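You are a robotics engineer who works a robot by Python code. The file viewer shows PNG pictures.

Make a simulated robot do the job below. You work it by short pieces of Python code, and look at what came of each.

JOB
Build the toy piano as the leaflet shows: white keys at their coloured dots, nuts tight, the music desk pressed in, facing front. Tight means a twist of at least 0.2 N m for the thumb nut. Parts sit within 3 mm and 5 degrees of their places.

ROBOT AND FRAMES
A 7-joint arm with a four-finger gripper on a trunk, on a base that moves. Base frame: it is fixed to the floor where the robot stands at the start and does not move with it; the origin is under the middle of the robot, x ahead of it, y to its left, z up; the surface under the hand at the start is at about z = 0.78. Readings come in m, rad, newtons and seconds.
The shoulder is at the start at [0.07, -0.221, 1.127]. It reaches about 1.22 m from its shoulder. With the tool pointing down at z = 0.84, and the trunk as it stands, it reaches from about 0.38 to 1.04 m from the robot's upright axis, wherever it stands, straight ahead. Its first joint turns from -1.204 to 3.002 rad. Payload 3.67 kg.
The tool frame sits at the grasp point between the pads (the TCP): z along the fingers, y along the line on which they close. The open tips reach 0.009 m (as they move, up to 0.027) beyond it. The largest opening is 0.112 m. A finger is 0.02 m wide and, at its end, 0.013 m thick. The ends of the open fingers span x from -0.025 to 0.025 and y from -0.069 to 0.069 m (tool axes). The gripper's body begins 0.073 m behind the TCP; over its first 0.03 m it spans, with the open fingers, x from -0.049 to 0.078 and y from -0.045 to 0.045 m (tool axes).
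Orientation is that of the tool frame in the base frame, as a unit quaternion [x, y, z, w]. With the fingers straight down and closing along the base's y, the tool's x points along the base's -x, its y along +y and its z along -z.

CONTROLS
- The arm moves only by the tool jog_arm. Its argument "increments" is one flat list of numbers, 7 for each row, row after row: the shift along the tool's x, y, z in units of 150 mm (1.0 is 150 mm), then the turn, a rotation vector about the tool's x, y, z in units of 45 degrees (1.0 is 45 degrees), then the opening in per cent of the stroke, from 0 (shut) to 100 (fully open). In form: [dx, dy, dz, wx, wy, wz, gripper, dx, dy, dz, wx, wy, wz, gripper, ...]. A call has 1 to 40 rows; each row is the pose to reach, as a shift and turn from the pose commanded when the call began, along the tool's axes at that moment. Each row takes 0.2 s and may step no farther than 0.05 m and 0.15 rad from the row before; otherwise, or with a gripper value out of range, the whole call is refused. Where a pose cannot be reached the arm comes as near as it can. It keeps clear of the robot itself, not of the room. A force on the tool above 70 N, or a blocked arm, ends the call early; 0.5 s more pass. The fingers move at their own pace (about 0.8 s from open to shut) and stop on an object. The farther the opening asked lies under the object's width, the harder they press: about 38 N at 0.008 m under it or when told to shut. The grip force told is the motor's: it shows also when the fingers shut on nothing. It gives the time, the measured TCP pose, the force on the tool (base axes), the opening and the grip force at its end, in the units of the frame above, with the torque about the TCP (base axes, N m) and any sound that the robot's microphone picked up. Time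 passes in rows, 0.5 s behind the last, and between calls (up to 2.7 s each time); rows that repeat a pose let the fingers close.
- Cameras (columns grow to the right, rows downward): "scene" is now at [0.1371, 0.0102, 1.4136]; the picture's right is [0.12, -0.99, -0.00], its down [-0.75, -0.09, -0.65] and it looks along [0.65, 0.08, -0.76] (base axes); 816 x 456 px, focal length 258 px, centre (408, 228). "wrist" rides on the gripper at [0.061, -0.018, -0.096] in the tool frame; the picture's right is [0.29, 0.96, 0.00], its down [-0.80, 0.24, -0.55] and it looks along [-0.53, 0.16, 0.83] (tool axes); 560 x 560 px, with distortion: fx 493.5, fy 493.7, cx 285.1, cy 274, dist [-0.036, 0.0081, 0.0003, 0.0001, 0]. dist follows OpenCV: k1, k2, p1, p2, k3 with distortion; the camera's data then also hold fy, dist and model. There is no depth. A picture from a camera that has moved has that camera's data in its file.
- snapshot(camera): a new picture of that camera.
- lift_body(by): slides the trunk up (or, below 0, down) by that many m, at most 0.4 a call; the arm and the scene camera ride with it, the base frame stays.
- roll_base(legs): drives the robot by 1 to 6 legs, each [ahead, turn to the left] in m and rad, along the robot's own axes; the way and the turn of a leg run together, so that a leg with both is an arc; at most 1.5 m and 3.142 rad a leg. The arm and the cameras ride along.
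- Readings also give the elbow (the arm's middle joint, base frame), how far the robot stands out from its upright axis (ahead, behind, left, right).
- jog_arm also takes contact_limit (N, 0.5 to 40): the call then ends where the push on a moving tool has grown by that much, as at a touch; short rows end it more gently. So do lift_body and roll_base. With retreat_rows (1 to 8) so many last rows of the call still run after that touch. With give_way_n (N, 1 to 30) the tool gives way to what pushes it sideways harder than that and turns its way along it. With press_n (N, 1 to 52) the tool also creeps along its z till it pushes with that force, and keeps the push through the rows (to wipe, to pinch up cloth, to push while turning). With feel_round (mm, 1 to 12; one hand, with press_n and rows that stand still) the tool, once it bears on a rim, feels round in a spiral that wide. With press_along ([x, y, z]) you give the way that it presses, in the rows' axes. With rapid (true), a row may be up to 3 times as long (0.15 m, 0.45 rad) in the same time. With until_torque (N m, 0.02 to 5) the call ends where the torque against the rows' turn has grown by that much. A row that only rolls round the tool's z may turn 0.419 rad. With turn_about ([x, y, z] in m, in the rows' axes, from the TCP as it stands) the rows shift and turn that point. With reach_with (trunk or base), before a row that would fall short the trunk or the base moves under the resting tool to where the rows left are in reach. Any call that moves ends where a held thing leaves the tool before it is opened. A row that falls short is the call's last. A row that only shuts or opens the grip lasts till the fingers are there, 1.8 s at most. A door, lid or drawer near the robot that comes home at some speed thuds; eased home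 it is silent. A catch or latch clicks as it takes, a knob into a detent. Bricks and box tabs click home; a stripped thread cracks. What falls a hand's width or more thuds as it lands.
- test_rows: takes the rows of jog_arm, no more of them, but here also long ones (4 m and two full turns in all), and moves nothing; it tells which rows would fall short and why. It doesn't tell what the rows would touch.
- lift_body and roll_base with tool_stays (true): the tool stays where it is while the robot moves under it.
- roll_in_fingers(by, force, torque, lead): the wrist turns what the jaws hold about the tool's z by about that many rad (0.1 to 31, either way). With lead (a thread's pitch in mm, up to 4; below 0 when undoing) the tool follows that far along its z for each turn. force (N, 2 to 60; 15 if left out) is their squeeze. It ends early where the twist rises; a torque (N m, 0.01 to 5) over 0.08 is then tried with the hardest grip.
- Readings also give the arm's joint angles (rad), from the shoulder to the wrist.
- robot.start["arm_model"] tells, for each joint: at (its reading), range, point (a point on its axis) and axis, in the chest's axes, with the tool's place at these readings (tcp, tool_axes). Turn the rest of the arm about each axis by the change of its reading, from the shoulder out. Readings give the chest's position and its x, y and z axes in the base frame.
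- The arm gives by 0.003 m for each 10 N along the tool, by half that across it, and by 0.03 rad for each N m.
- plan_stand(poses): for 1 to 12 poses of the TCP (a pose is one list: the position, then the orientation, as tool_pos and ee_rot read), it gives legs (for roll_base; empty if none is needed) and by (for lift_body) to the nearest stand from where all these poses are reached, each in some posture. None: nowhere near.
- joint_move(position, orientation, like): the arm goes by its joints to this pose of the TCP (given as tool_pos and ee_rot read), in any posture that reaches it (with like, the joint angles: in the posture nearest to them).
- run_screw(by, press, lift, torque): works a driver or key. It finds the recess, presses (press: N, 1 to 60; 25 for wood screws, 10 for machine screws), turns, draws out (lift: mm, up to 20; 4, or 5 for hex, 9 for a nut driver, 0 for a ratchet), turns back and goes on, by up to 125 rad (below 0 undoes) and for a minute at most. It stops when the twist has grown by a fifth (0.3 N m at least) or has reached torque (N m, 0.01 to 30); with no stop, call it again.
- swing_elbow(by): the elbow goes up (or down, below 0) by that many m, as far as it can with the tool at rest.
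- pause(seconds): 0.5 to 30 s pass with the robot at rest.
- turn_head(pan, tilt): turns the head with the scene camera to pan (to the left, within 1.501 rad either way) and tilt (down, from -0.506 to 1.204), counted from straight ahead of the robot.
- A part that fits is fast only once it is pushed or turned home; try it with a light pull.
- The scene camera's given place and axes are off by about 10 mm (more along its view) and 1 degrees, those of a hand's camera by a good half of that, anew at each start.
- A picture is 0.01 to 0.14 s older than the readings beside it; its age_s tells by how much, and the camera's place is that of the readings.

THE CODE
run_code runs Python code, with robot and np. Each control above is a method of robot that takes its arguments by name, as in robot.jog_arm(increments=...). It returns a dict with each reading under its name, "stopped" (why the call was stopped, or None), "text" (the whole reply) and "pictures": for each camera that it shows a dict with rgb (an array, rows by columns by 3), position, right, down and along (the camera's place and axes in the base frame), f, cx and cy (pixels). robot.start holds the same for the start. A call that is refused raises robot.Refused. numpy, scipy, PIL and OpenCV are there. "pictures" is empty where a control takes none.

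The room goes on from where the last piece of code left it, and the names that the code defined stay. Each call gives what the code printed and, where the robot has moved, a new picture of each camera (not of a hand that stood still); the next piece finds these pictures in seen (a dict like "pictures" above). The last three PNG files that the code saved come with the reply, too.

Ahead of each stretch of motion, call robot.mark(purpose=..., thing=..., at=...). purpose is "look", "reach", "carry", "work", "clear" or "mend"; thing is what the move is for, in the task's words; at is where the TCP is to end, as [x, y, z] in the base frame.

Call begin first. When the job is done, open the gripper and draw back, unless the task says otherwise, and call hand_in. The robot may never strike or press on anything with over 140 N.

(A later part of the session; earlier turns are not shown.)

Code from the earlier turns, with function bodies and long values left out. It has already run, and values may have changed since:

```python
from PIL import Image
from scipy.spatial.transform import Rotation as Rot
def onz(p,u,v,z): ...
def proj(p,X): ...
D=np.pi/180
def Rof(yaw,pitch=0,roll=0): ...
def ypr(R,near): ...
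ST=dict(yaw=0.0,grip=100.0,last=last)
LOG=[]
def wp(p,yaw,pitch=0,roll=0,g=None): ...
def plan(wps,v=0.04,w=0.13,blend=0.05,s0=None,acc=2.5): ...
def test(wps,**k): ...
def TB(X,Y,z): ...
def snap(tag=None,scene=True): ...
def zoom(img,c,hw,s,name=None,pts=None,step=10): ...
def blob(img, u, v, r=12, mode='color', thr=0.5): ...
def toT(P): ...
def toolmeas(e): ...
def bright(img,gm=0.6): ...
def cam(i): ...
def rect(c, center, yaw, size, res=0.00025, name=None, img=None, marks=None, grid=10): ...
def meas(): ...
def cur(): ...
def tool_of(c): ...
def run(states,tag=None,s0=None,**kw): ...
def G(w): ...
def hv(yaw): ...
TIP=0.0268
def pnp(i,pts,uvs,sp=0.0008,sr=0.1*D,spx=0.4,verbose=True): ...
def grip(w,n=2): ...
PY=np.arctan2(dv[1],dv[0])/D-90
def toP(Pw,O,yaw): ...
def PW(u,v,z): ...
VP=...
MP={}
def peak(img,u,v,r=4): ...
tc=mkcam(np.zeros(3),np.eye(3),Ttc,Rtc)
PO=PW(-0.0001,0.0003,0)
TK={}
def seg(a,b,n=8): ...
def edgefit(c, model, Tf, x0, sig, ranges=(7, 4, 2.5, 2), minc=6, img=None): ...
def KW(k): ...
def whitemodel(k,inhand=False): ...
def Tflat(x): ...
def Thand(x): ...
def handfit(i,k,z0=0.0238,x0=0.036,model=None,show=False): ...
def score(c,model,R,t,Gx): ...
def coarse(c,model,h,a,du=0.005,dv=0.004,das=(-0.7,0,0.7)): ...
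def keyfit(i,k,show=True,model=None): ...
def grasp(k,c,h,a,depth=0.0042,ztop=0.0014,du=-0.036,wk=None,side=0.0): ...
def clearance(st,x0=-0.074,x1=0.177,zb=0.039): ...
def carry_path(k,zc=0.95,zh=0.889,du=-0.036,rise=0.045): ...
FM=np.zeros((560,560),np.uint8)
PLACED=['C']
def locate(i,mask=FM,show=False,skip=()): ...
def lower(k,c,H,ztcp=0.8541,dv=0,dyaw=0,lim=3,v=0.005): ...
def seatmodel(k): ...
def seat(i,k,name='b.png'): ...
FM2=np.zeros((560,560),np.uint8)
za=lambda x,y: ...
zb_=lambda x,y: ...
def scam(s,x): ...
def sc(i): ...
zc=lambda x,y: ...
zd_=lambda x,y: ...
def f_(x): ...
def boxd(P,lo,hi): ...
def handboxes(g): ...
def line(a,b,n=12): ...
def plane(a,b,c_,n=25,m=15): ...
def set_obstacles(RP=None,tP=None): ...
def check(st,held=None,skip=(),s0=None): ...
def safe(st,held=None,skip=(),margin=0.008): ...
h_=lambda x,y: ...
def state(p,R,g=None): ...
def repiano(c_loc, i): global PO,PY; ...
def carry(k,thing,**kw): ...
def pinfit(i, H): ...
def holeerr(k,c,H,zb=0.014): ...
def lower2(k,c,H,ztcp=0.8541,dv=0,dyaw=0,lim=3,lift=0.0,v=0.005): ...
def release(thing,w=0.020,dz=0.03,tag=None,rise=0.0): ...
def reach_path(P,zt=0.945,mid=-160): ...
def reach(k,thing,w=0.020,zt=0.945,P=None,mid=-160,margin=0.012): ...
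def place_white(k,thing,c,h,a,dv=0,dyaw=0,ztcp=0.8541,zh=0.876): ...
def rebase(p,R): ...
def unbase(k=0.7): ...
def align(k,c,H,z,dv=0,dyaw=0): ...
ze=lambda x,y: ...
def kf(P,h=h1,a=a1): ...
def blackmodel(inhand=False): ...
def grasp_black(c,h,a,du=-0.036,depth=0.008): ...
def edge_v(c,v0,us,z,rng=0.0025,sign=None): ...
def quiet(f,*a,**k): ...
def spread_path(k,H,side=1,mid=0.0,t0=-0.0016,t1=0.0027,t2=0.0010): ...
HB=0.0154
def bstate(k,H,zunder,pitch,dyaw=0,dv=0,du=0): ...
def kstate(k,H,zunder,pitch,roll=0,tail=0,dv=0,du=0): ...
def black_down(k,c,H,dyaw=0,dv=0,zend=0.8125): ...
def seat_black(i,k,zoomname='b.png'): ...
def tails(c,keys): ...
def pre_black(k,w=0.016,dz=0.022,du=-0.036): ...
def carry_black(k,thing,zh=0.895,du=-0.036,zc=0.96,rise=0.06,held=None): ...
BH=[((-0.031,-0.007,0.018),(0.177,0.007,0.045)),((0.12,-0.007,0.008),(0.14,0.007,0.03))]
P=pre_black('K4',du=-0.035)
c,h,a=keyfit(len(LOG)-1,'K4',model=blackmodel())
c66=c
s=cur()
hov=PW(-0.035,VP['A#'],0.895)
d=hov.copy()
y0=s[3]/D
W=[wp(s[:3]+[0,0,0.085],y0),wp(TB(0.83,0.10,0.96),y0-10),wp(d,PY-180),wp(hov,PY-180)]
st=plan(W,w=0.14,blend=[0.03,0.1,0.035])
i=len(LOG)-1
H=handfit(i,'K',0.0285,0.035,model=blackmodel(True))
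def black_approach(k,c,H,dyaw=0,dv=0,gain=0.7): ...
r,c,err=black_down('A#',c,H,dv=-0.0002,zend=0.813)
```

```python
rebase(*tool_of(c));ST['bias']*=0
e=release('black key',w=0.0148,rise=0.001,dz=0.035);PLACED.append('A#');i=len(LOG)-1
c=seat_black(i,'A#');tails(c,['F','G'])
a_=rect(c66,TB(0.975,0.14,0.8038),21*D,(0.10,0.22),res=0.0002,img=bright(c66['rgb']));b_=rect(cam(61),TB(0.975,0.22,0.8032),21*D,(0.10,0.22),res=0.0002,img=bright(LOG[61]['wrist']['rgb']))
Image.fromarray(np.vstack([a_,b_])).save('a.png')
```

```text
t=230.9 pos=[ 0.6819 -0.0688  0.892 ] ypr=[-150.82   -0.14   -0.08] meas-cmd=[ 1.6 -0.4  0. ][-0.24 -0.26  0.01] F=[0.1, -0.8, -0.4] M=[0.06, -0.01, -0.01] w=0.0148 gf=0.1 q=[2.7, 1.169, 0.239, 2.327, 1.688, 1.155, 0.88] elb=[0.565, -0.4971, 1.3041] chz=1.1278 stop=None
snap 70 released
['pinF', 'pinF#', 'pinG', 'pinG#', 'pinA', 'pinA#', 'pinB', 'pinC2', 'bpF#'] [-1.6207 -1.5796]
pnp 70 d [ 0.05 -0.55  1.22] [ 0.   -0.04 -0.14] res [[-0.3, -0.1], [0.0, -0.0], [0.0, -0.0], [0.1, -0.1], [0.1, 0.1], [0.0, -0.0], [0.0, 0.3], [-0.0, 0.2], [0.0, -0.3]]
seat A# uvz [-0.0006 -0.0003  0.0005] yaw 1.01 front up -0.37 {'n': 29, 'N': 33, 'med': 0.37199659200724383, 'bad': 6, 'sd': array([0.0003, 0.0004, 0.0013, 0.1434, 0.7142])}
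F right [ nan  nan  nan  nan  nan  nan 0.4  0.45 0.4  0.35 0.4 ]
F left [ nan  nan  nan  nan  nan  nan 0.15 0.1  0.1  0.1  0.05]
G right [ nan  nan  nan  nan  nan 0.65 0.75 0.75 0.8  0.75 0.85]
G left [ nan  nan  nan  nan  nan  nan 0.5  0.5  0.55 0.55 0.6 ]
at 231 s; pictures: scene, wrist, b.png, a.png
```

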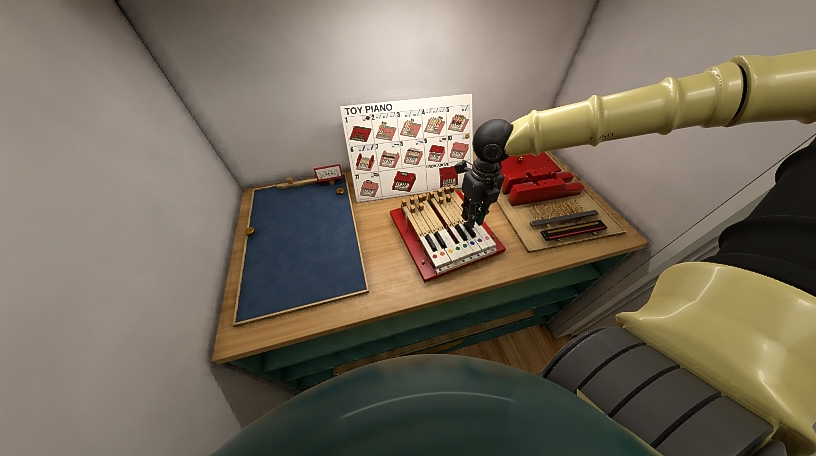

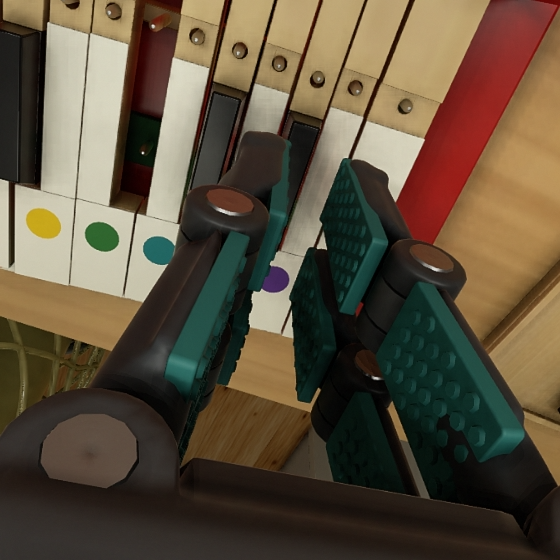

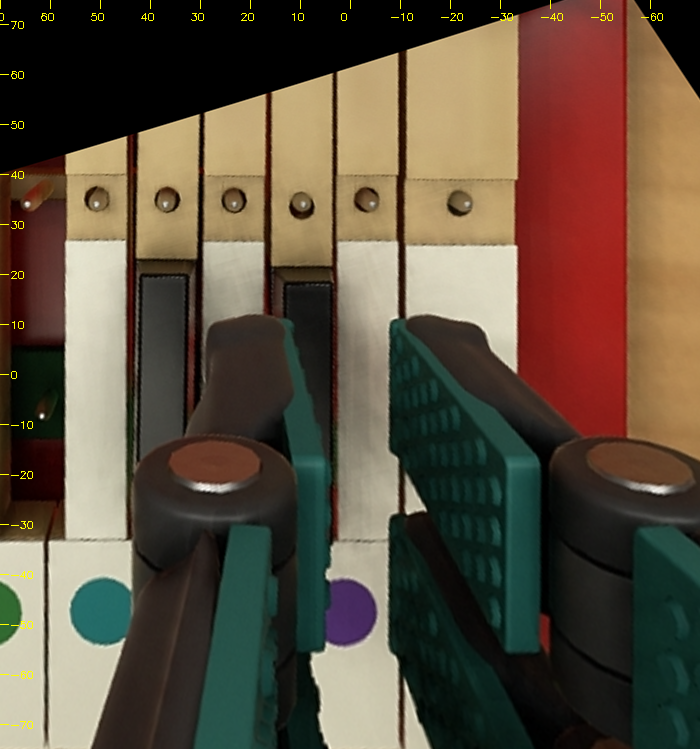

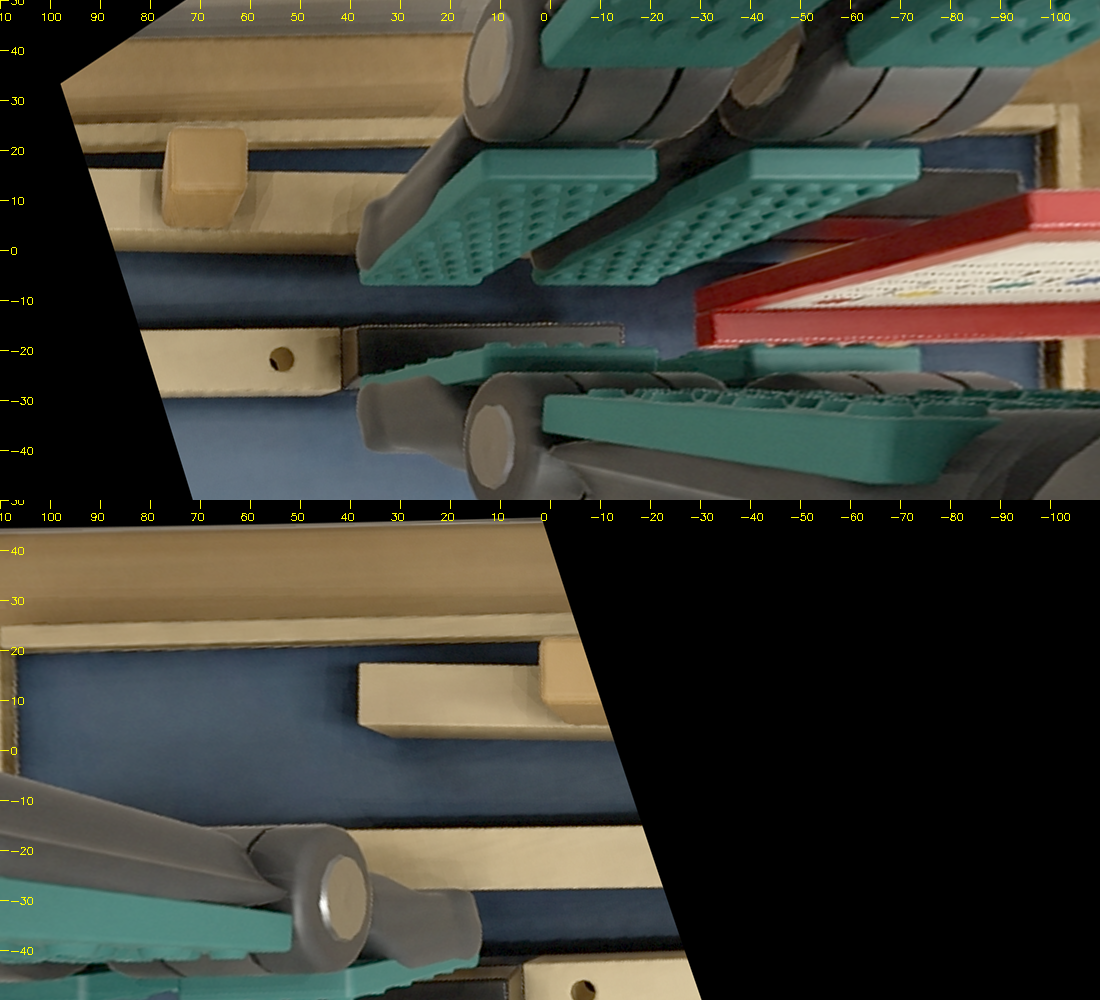

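```python
TK['K5']=(TB(0.9843,0.118,0.8034),110.3)
def rear_state(h,a,dz,w=None,du=0.046,depth=0.0045,roll=6):
    R=Rof((a-180)*D,0,roll*D);tip=h+du*hv(a)-[0,0,depth];p=tip-R@[0,0,TIP+dz]
    return wp(p,a-180,0,roll,g=None if w is None else G(w))
def handboxes(g):
    w=g/100*0.1121;k=max(w/2+0.026,0.03);tip=0.027 if w<0.06 else 0.027-(w-0.06)*0.2
    return [((-0.025,-w/2-0.014,0.0),(0.025,w/2+0.014,tip)),((-0.027,-k,-0.035),(0.027,k,0.0)),((-0.028,-max(k,0.045),-0.073),(0.028,max(k,0.045),-0.035)),((-0.05,-0.047,-0.15),(0.10,0.047,-0.073)),((-0.055,-0.055,-0.30),(0.055,0.055,-0.15))]
unbase(0.3)
P=rear_state(*TK['K5'],0.026,w=0.019)
s=cur();A=s.copy();A[2]=0.955;A[6]=P[6];B=P.copy();B[:3]=P[:3]+TB(-0.035,0.012,0.10)
st=plan([A,B,P],w=0.14,blend=[0.03,0.05]);safe(st,margin=0.008)
t=test([A,B,P,rear_state(*TK['K5'],0)],w=0.14);print(check([rear_state(*TK['K5'],0,w=0.019)],s0=P))
assert 'every row' in t['text']
robot.mark(purpose="reach",thing="black key",at=list(rear_state(*TK['K5'],0)[:3]))
r=run(np.vstack([st,st[-1:]]));e=snap('K5_pre');c=cam(len(LOG)-1)
_=rect(c,TK['K5'][0]+0.04*hv(110.3),110.3*D,(0.16,0.10),res=0.00016,name='a.png',grid=5,img=bright(c['rgb'],0.8))
```

```text
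clearance {'studs': 0.041, 'hammers': 0.08, 'leaflet': 0.055, 'wallB': 0.012, 'desk': 0.019}
21 every row is in reach
{'studs': 0.351, 'hammers': 0.308, 'leaflet': 0.109, 'wallL': 0.123, 'wallB': 0.009, 'wallR': 9.0, 'desk': 0.018}
t=236.2 pos=[0.862  0.5023 0.8518] ypr=[-70.01  -0.24   6.13] meas-cmd=[ 6.5 -1.8  0.4][-0.31 -0.24  0.13] F=[0.2, -0.3, 0.0] M=[0.04, -0.01, -0.01] w=0.0188 gf=0.1 q=[1.812, 0.155, 0.965, 1.114, 1.969, 1.136, -0.571] elb=[0.6893, 0.0608, 1.2285] chz=1.1278 stop=None
snap 71 K5_pre
at 236 s; pictures: scene, wrist, a.png
```

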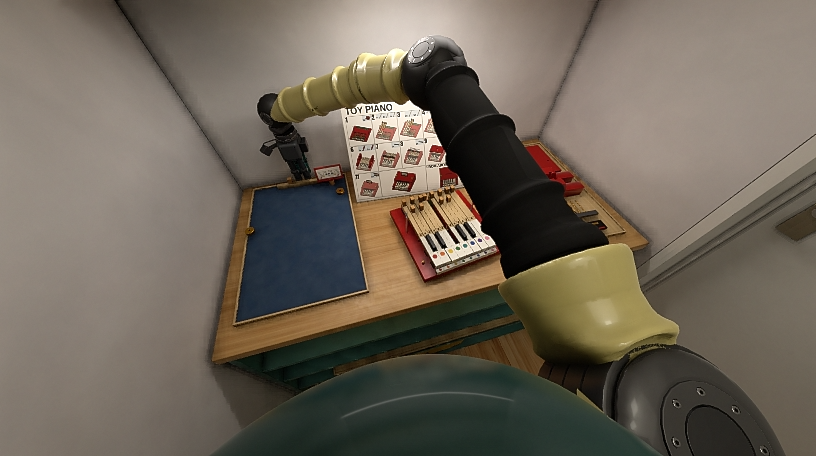

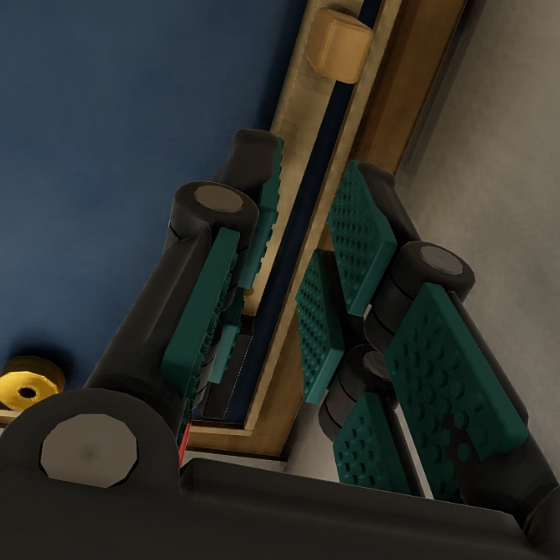

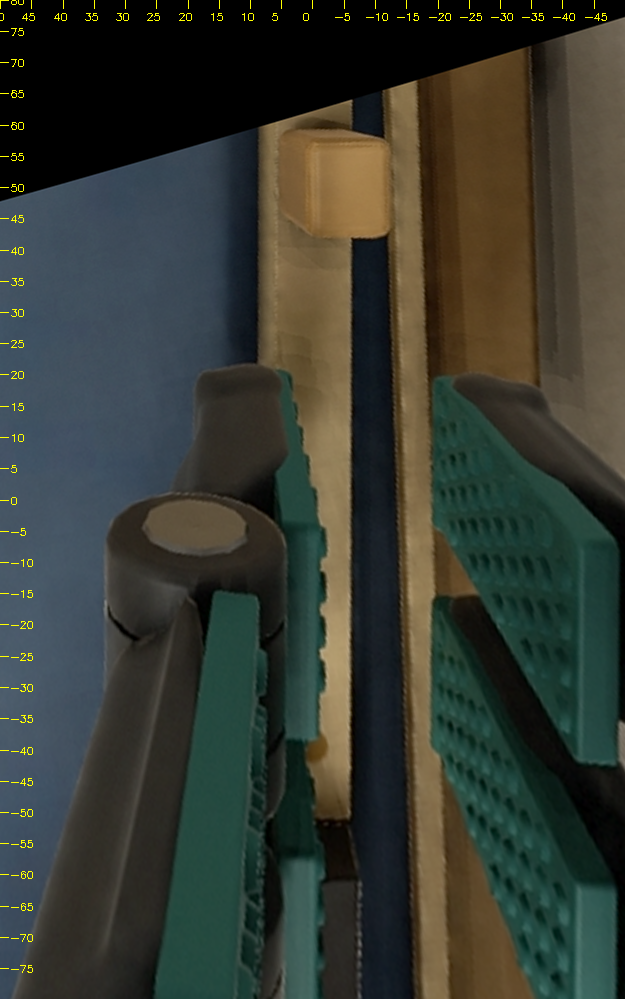

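```python
rebase(*tool_of(c))
h=TK['K5'][0]+0.0005*hv(110.3);a=110.3
st=plan([rear_state(h,a,0.012),rear_state(h,a,0.0)],v=0.008,blend=0.004,acc=1.5)
r=run(np.vstack([st,st[-1:]]),contact_limit=4)
e=snap('K5_on');c=cam(len(LOG)-1)
a_=rect(c,h+0.04*hv(110.3),110.3*D,(0.16,0.07),res=0.00016,grid=5,img=bright(c['rgb'],0.7));Image.fromarray(a_).save('a.png')
p,R=tool_of(c);print('tip',toP(p+R@[0,0,TIP],h,a))
```

```text
t=237.9 pos=[0.8576 0.5059 0.8248] ypr=[-69.63   0.42   6.02] meas-cmd=[-0.3  0.4 -0.8][0.07 0.42 0.02] F=[-0.3, 0.2, 0.2] M=[0.03, 0.02, 0.0] w=0.0188 gf=0.1 q=[1.78, 0.14, 0.958, 1.096, 1.957, 1.122, -0.574] elb=[0.689, 0.0734, 1.2112] chz=1.1278 stop=None
snap 72 K5_on
tip [ 0.0462  0.0015 -0.0055]
at 238 s; pictures: scene, wrist, a.png
```

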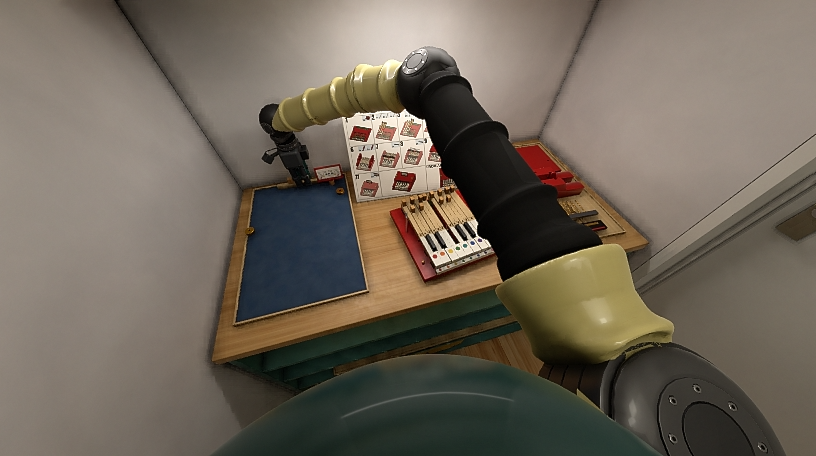

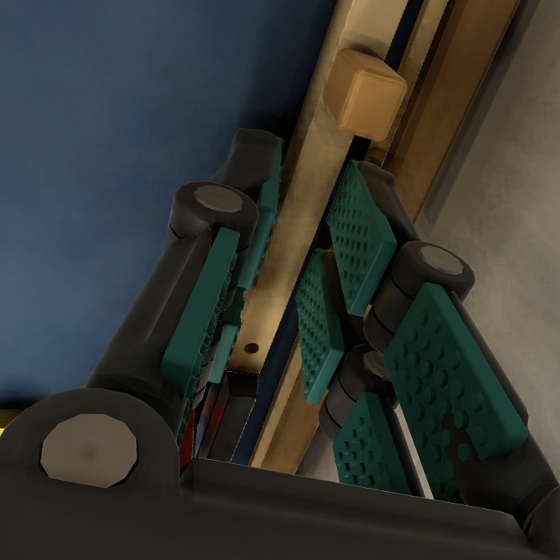

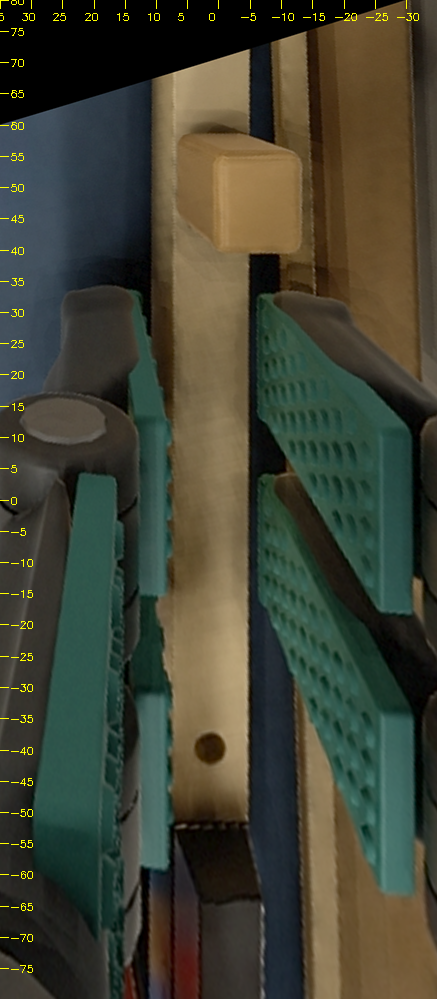

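```python
r=grip(0.005,2);assert 0.0115<r['gripper_width']<0.0145
RH=[((-0.113,-0.007,0.010),(0.095,0.007,0.039)),((0.04,-0.007,0.0),(0.055,0.007,0.03))]
s=cur();U=s.copy();U[:3]+=TB(-0.003,0.015,0.035)
st=plan([U],v=0.015);safe(st,held=RH,margin=0.006)
robot.mark(purpose="carry",thing="black key",at=list(PW(0.046,VP['F#'],0.855)))
r=run(st);e=snap('K5_lift')
a_=rect(dict(tc,rgb=bright(e['wrist']['rgb'],0.7)),np.array([0,0,0.022]),0,(0.16,0.05),res=0.000125,grid=5);b_=rect(dict(tc,rgb=bright(LOG[72]['wrist']['rgb'],0.7)),np.array([0,0,0.022]),0,(0.16,0.05),res=0.000125,grid=5)
Image.fromarray(np.hstack([a_,b_])).save('a.png')
```

```text
t=238.7 pos=[0.8572 0.5058 0.8253] ypr=[-69.62   0.23   5.89] meas-cmd=[-0.7  0.3 -0.3][ 0.08  0.23 -0.11] F=[0.5, -0.5, 0.3] M=[-0.12, -0.1, 0.06] w=0.0127 gf=29.7 q=[1.78, 0.14, 0.958, 1.098, 1.955, 1.121, -0.572] elb=[0.689, 0.0734, 1.2112] chz=1.1278 stop=None
   > mean force: [0.44, 0.03, -0.07]
clearance {'leaflet': 0.098, 'wallB': 0.009, 'desk': 0.006}
t=240.0 pos=[0.8487 0.5192 0.8617] ypr=[-69.62   0.3    5.79] meas-cmd=[-1.   0.7  1.1][ 0.08  0.3  -0.21] F=[0.0, -0.3, -0.9] M=[-0.01, -0.01, -0.01] w=0.0127 gf=29.3 q=[1.815, 0.12, 0.97, 1.089, 1.983, 1.155, -0.572] elb=[0.6825, 0.0814, 1.2344] chz=1.1293 stop=None
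snap 73 K5_lift
at 240 s; pictures: scene, wrist, a.png
```

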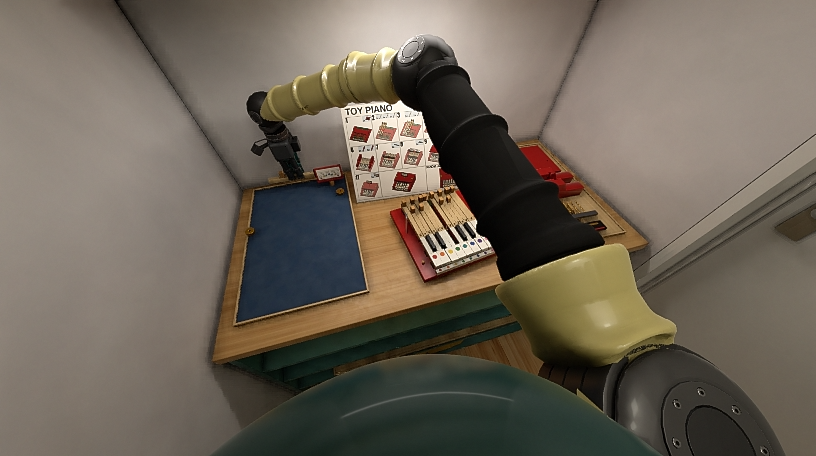

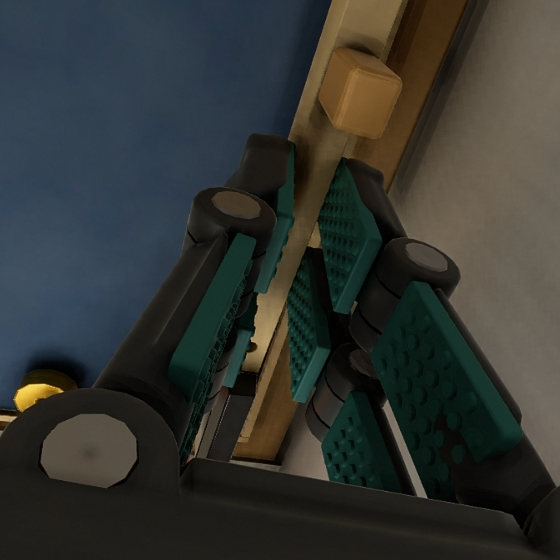

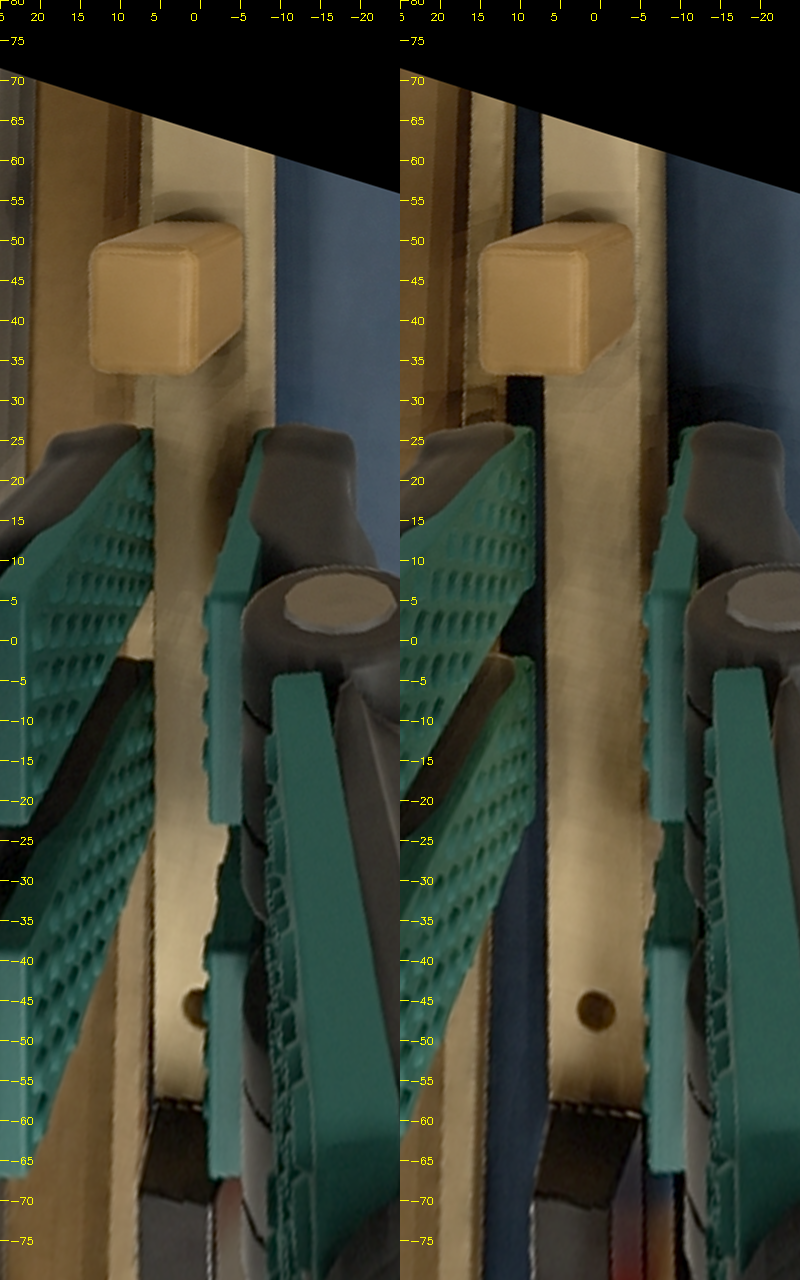

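```python
H5=np.array([-0.0461,-0.0002,0.022]);ROLL=5.8
def rstate(k,zunder,pitch,dyaw=0,dv=0,du=0):
    yaw=PY-180+dyaw;R=Rof(yaw*D,pitch*D,ROLL*D);Rk=Rof(yaw*D,pitch*D)
    return wp(PW(du,VP[k]+dv,zunder+0.007)-Rk@[0,0,HB-0.007]-R@H5,yaw,pitch,ROLL)
def rerr(k,c):
    p,R=tool_of(c);Rk=R@Rot.from_euler('x',ROLL*D).as_matrix()
    if abs(Rk[2,1])>0.1: Rk=R@Rot.from_euler('x',-ROLL*D).as_matrix()
    q_=toP(p+R@H5+Rk@[0,0,HB],PO,PY)-[0,VP[k],0];print('hole underside minus pin',np.round(q_[:2]*1000,2),round(q_[2],4),np.round(ypr(R,ST['yaw'])/D-[PY-180,0,0],2));return q_
unbase(0.5)
s=cur();hov=rstate('F#',0.852,0);d=hov.copy();d[2]=0.96;y0=s[3]/D
W=[wp(s[:3]+TB(-0.003,0.015,0.075),y0,0,6),wp(TB(0.87,0.13,0.96),y0-8,0,6),d,hov]
st=plan(W,w=0.14,blend=[0.02,0.1,0.035]);safe(st,held=RH,skip=('hammers',),margin=0.006)
r=run(np.vstack([st,st[-1:]]));e=snap('F#_hov');i=len(LOG)-1;c=cam(i)
zoom(bright(c['rgb'],0.8),(280,230),(280,230),2.4,'a.png',pts=proj(c,[PW(*x) for n,x in MP.items() if n[:3]=='pin']),step=50);
```

```text
clearance {'studs': 0.033, 'leaflet': 0.041, 'wallL': 0.094, 'wallB': 0.014, 'desk': 0.003}
Traceback (most recent call last):
  File "code93", line 13, in <module>
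    st=plan(W,w=0.14,blend=[0.02,0.1,0.035]);safe(st,held=RH,skip=('hammers',),margin=0.006)
                                             ~~~~^^^^^^^^^^^^^^^^^^^^^^^^^^^^^^^^^^^^^^^^^^^
  File "code41", line 30, in safe
    o=check(st,held,skip);print('clearance',{k:v for k,v in o.items() if v<0.1});assert min(o.values())>=margin,o
                                                                                        ^^^^^^^^^^^^^^^^^^^^^^^
AssertionError: {'studs': 0.033, 'leaflet': 0.041, 'wallL': 0.094, 'wallB': 0.014, 'wallR': 9.0, 'desk': 0.003}
at 240 s; pictures: none, as the robot has not moved
```

```python
print(toT(cur()[:3]),toT(meas()[:3]));
p,R=toolmeas(LOG[73]);s=cur();s[:3]=p;ST['cmd']=s
W=[wp(s[:3]+TB(0.001,0.03,0.08),y0,0,6),wp(TB(0.87,0.14,0.965),y0-8,0,6),d,hov]
st=plan(W,w=0.14,blend=[0.02,0.1,0.035]);safe(st,held=RH,skip=('hammers',),margin=0.006)
r=run(np.vstack([st,st[-1:]]));e=snap('F#_hov');i=len(LOG)-1;c=cam(i)
zoom(bright(c['rgb'],0.8),(280,230),(280,230),2.4,'a.png',pts=proj(c,[PW(*x) for n,x in MP.items() if n[:3]=='pin']),step=50);
```

```text
[0.9769 0.1816 0.8606] [0.9784 0.1806 0.8617]
clearance {'studs': 0.034, 'leaflet': 0.051, 'wallL': 0.083, 'wallB': 0.012, 'desk': 0.005}
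Traceback (most recent call last):
  File "code94", line 5, in <module>
    st=plan(W,w=0.14,blend=[0.02,0.1,0.035]);safe(st,held=RH,skip=('hammers',),margin=0.006)
                                             ~~~~^^^^^^^^^^^^^^^^^^^^^^^^^^^^^^^^^^^^^^^^^^^
  File "code41", line 30, in safe
    o=check(st,held,skip);print('clearance',{k:v for k,v in o.items() if v<0.1});assert min(o.values())>=margin,o
                                                                                        ^^^^^^^^^^^^^^^^^^^^^^^
AssertionError: {'studs': 0.034, 'leaflet': 0.051, 'wallL': 0.083, 'wallB': 0.012, 'wallR': 9.0, 'desk': 0.005}
at 240 s; pictures: none, as the robot has not moved
```

```python
W=[wp(s[:3]+TB(0.002,0.03,0.08),y0,0,6),wp(TB(0.87,0.14,0.965),y0-8,0,6),d,hov]
st=plan(W,w=0.14,blend=[0.02,0.1,0.035]);print(check(st[:1],RH)['desk'],check(st[3:],RH,s0=st[2])['desk']);safe(st,held=RH,skip=('hammers',),margin=0.004)
r=run(np.vstack([st,st[-1:]]));e=snap('F#_hov');i=len(LOG)-1;c=cam(i)
zoom(bright(c['rgb'],0.8),(280,230),(280,230),2.4,'a.png',pts=proj(c,[PW(*x) for n,x in MP.items() if n[:3]=='pin']),step=50);
```

```text
0.005 0.019
clearance {'studs': 0.034, 'leaflet': 0.051, 'wallL': 0.083, 'wallB': 0.011, 'desk': 0.005}
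t=244.4 pos=[0.7244 0.0214 0.8892] ypr=[-151.01    0.1     5.89] meas-cmd=[-0.2  0.1 -0.1][-0.22  0.1   0.09] F=[0.2, 0.0, -0.4] M=[-0.02, -0.03, 0.0] w=0.0127 gf=29.3 q=[2.466, 0.819, 0.389, 2.19, 1.784, 1.005, 0.976] elb=[0.6277, -0.3419, 1.3893] chz=1.1266 stop=None
snap 74 F#_hov
at 244 s; pictures: scene, wrist, a.png
```

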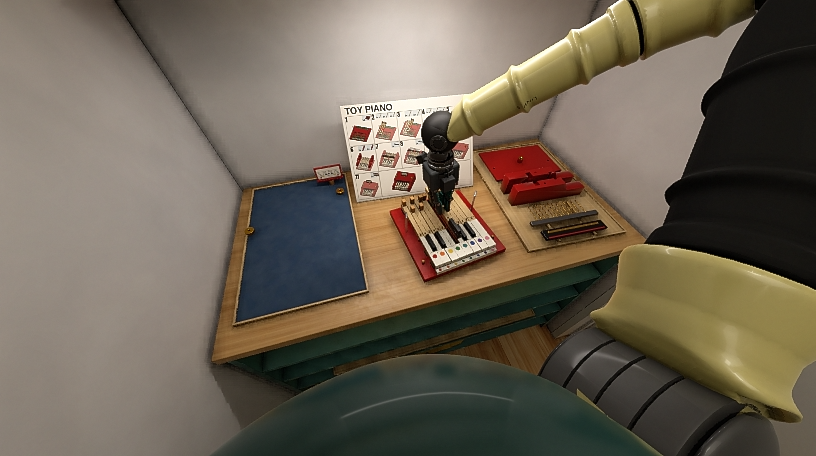

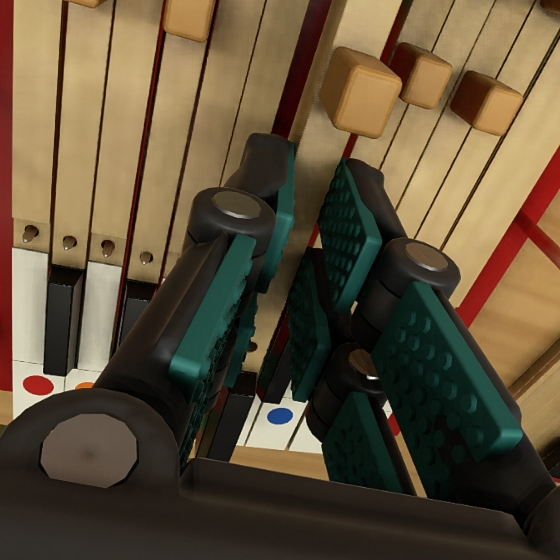

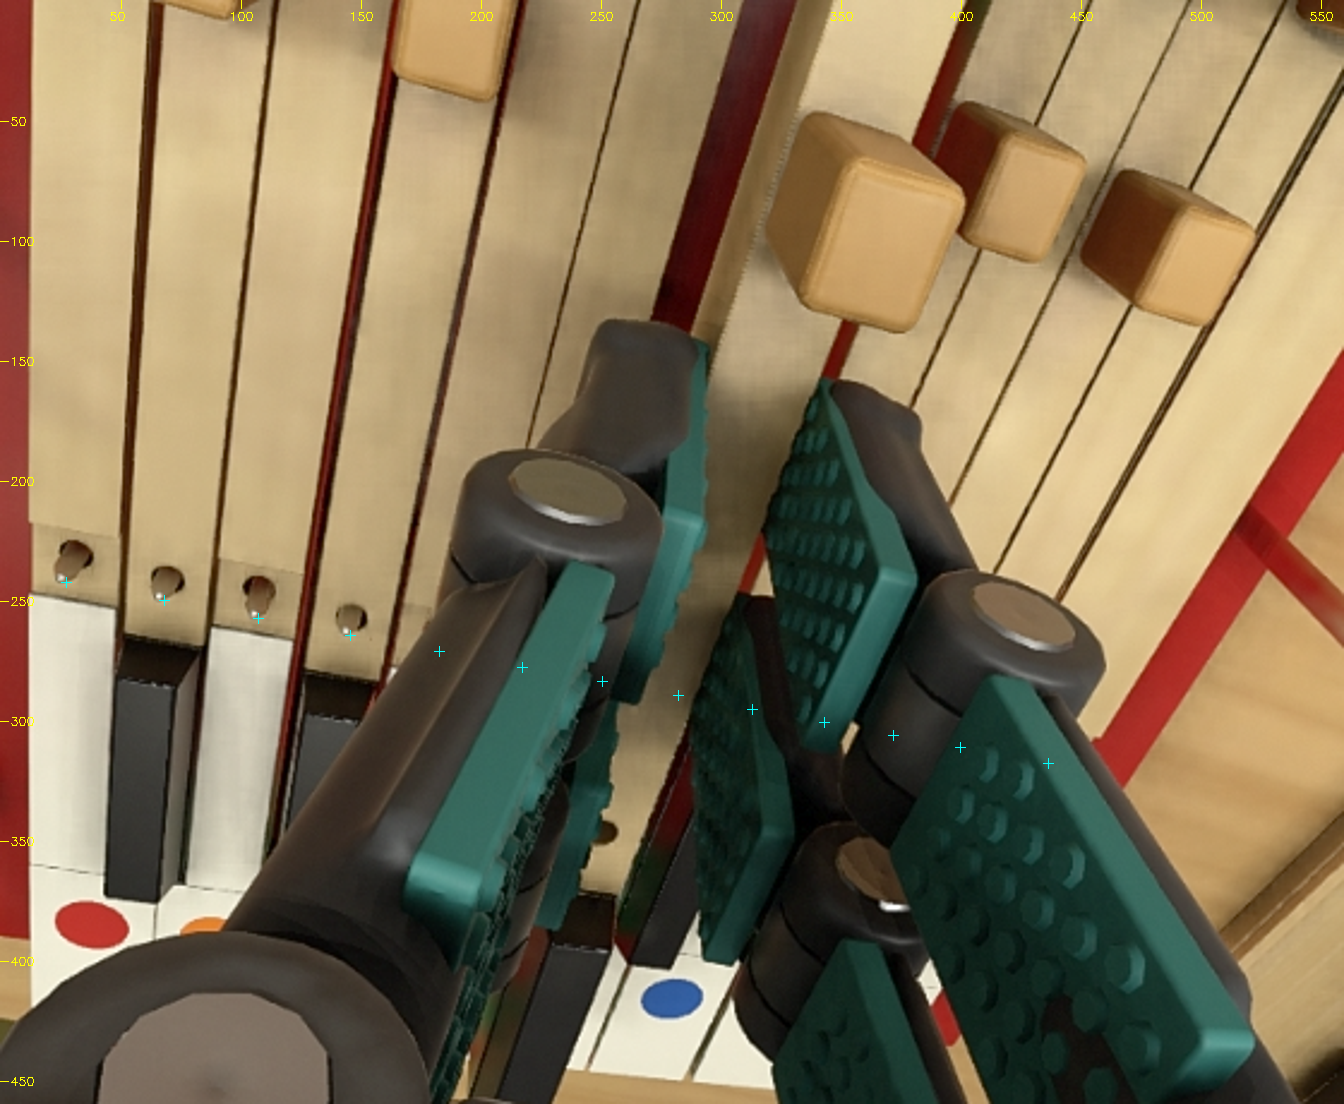

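```python
c65=quiet(locate,65,mask=FM2);c60=quiet(locate,60,mask=FM2);c52=quiet(locate,52)
DOT={}
DOT['A']=onz(c52,*blob(c52['rgb'],500,366,18)[0],0.8265);DOT['C']=onz(quiet(locate,58),*blob(LOG[58]['wrist']['rgb'],152,280,22)[0],0.8265)
print({k:toP(v,PO,PY) for k,v in DOT.items()})
def locate_rear(i):
    c=cam(i);img=c['rgb'];pts=[];uvs=[]
    for n in('pinC','pinC#','pinD','pinD#'):
        uv=proj(c,PW(*MP[n]))[0]
        if uv.min()<9 or FM[int(uv[1]),int(uv[0])]: continue
        g_,q_=peak(img,*uv,6)
        if g_ is not None and q_>45: pts.append(PW(*MP[n]));uvs.append(g_)
    off=np.median(np.array(uvs)-proj(c,pts),0)
    for k in DOT:
        uv=proj(c,DOT[k])[0]+off
        if k=='C' and (uv[0]<18 or uv[1]>388): continue
        if k=='A' and not(268<uv[0]<292 and uv[1]<450): continue
        pts.append(DOT[k]);uvs.append(blob(img,*uv,17)[0])
    return pnp(i,pts,uvs,sp=0.001)
c=locate_rear(74);rerr('F#',c)
for nm,v0,sg in(('F right',VP['F']-0.0062,1),):
    us=np.array([0.10,0.09,0.08,0.07,0.06]);print(nm,np.round((edge_v(c,v0,us,0.8265,sign=sg,rng=0.0018)-v0)*1000,2))
_=rect(dict(tc,rgb=bright(LOG[74]['wrist']['rgb'],0.7)),np.array([0,0,0.022]),0,(0.16,0.05),res=0.00016,grid=5,name='a.png')
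```

```text
{'A': array([-0.084 , -0.0351,  0.8265]), 'C': array([-0.0827,  0.0807,  0.8265])}
pnp 74 d [ 0.22 -0.78  0.57] [-0.15  0.09  0.03] res [[-0.0, -0.1], [0.1, -0.1], [-0.2, -0.2], [-0.1, -0.5], [-0.7, 0.7], [3.3, 1.1]]
hole underside minus pin [-1.12  0.94] 0.8524 [-0.09  0.17  6.  ]
F right [0.6  0.5  0.5  0.5  0.35]
at 244 s; pictures: a.png
```

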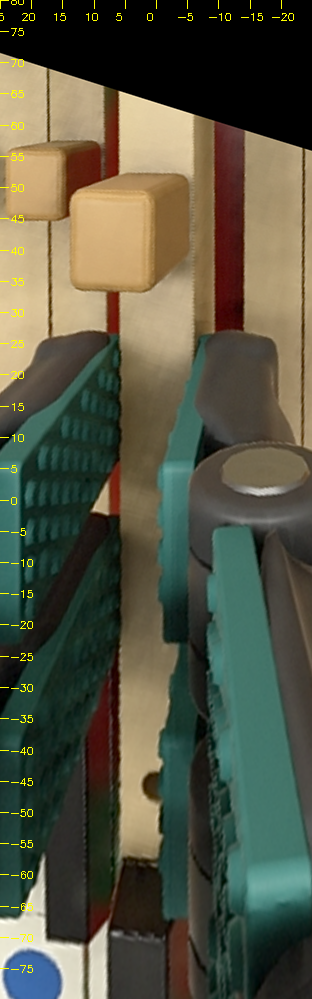

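```python
del DOT['C']
c=locate_rear(74);p,R=tool_of(c);s=cur();rebase(p+0.3*np.clip(s[:3]-p,-0.002,0.002),R)
st=plan([rstate('F#',0.848,-3,dv=0.0004),rstate('F#',0.8338,-3,dv=0.0004)],v=0.006,w=0.03,blend=0.004,acc=1.5);safe(st,skip=('hammers',))
r=run(st,contact_limit=3);snap('F#_al');i=len(LOG)-1;c=locate_rear(i);rerr('F#',c)
```

```text
pnp 74 d [ 0.12 -0.89  0.6 ] [-0.12  0.04 -0.09] res [[0.1, 0.1], [0.2, 0.0], [-0.1, -0.1], [-0.0, -0.4], [-0.2, 0.7]]
clearance {'studs': 0.058}
t=245.9 pos=[0.7243 0.0205 0.8728] ypr=[-150.5    -3.02    5.66] meas-cmd=[ 1.3 -0.4 -0.7][ 0.29 -0.02 -0.14] F=[-0.4, 0.5, -0.3] M=[-0.03, 0.0, 0.0] w=0.0127 gf=29.7 q=[2.456, 0.822, 0.368, 2.217, 1.691, 0.951, 1.037] elb=[0.6294, -0.3366, 1.3849] chz=1.1266 stop=None
snap 75 F#_al
pnp 75 d [-0.43 -0.05  0.46] [0.   0.01 0.  ] res [[0.0, -0.0], [-0.1, 0.1], [0.1, -0.0]]
hole underside minus pin [-0.12  0.6 ] 0.8336 [ 0.31 -3.06  5.73]
at 246 s; pictures: scene, wrist
```

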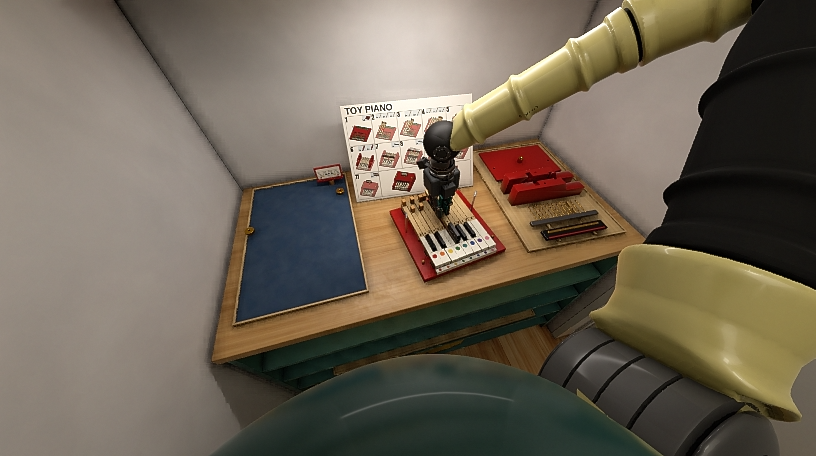

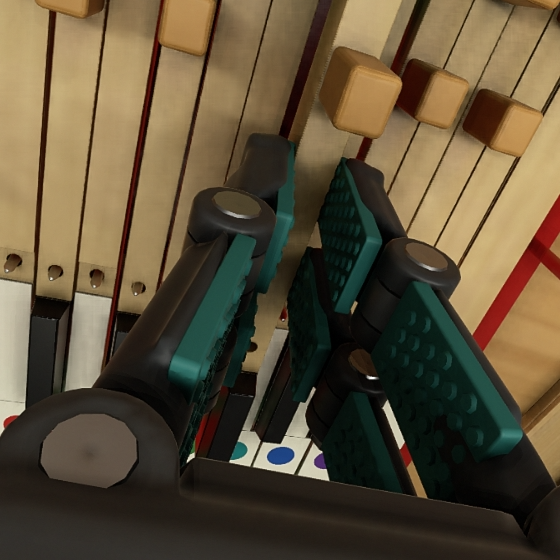

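```python
rebase(*tool_of(c))
st=plan([rstate('F#',0.8177,-3,dv=0.0004,dyaw=0.1)],v=0.004,acc=1)
r=run(st,contact_limit=4);snap('F#_down');i=len(LOG)-1
try: c=locate_rear(i);rerr('F#',c)
except Exception as ex: print(ex)
zoom(bright(LOG[i]['wrist']['rgb'],0.8),(260,350),(60,70),6,'a.png',step=20);
```

```text
t=247.4 pos=[0.725  0.0223 0.856 ] ypr=[-150.86   -2.9     5.73] meas-cmd=[ 2.   1.4 -1.4][-0.17  0.1  -0.07] F=[0.0, -0.7, -0.2] M=[0.01, 0.01, -0.01] w=0.0127 gf=29.5 q=[2.426, 0.815, 0.363, 2.21, 1.667, 0.929, 1.059] elb=[0.6363, -0.3295, 1.3843] chz=1.1266 stop=None
snap 76 F#_down
pnp 76 d [-0.32 -1.41  0.63] [0.   0.01 0.02] res [[-0.0, 0.2], [0.1, -0.1]]
hole underside minus pin [0.8 0.1] 0.8174 [-0.03 -2.96  5.75]
at 247 s; pictures: scene, wrist, a.png
```

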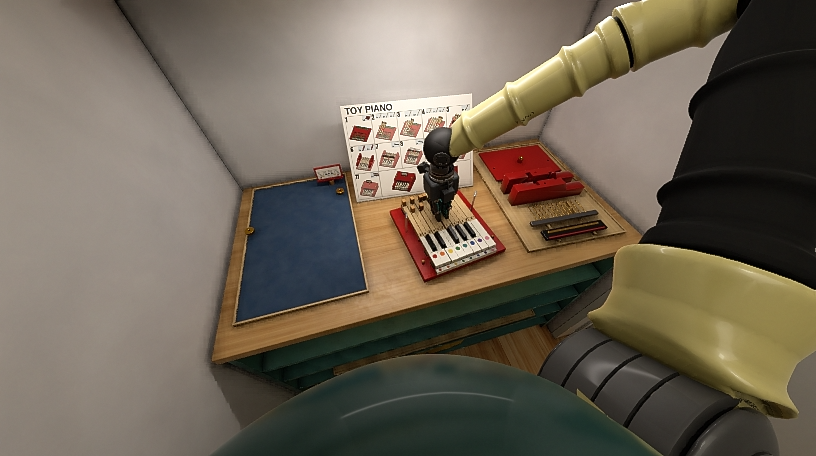

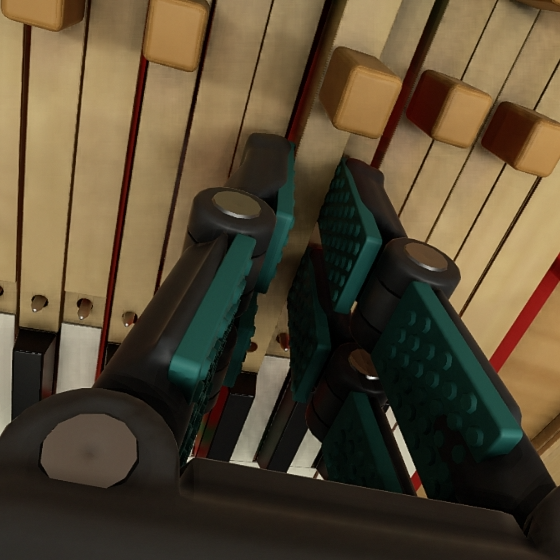

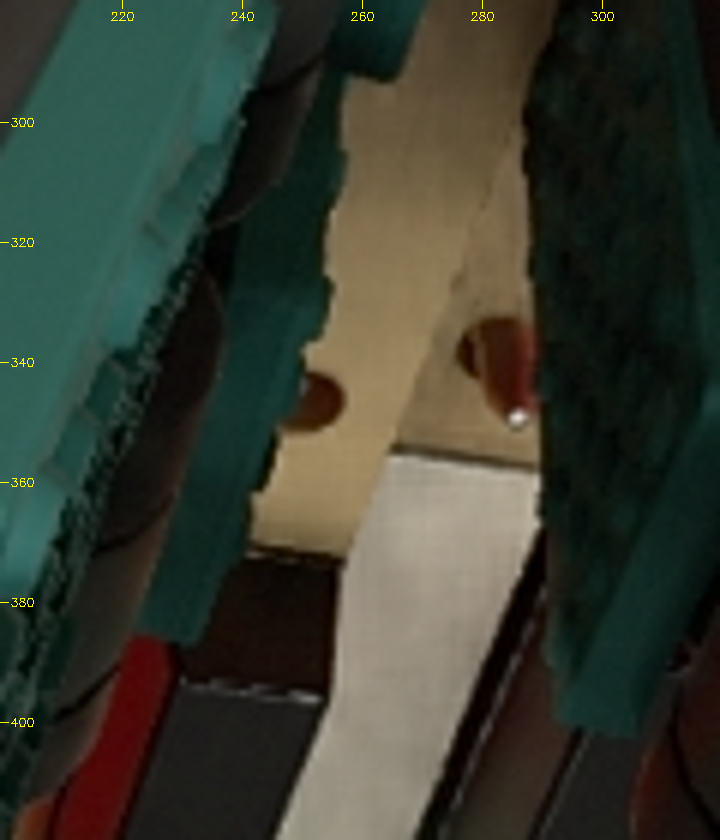

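```python
s=cur();s[6]=G(0.019);up=s.copy();up[2]=0.925;up[6]=G(0.05);mid=s.copy();mid[2]+=0.03;up[4:6]=0
robot.mark(purpose="clear",thing="black key",at=list(up[:3]))
st=np.vstack([[s],[s],plan([mid,up],v=0.025,s0=s,blend=0.015)]);safe(st,skip=('hammers',))
r=run(st);e=snap('keys_done');PLACED.append('F#');i=len(LOG)-1
zoom(bright(e['wrist']['rgb'],0.8),(280,230),(280,230),2.4,'a.png',step=50);
zoom(e['scene']['rgb'],(570,200),(95,65),7,'b.png',step=10);
```

```text
clearance {'studs': 0.056}
t=249.6 pos=[0.7249 0.0194 0.9249] ypr=[-150.68    0.03    0.11] meas-cmd=[ 1.9 -1.5 -0.1][0.02 0.03 0.11] F=[0.0, 0.4, 1.4] M=[0.0, -0.04, 0.0] w=0.05 gf=0.1 q=[2.539, 0.901, 0.403, 2.183, 1.881, 1.031, 0.871] elb=[0.6109, -0.3829, 1.3848] chz=1.1266 stop=None
snap 77 keys_done
at 250 s; pictures: scene, wrist, a.png, b.png
```

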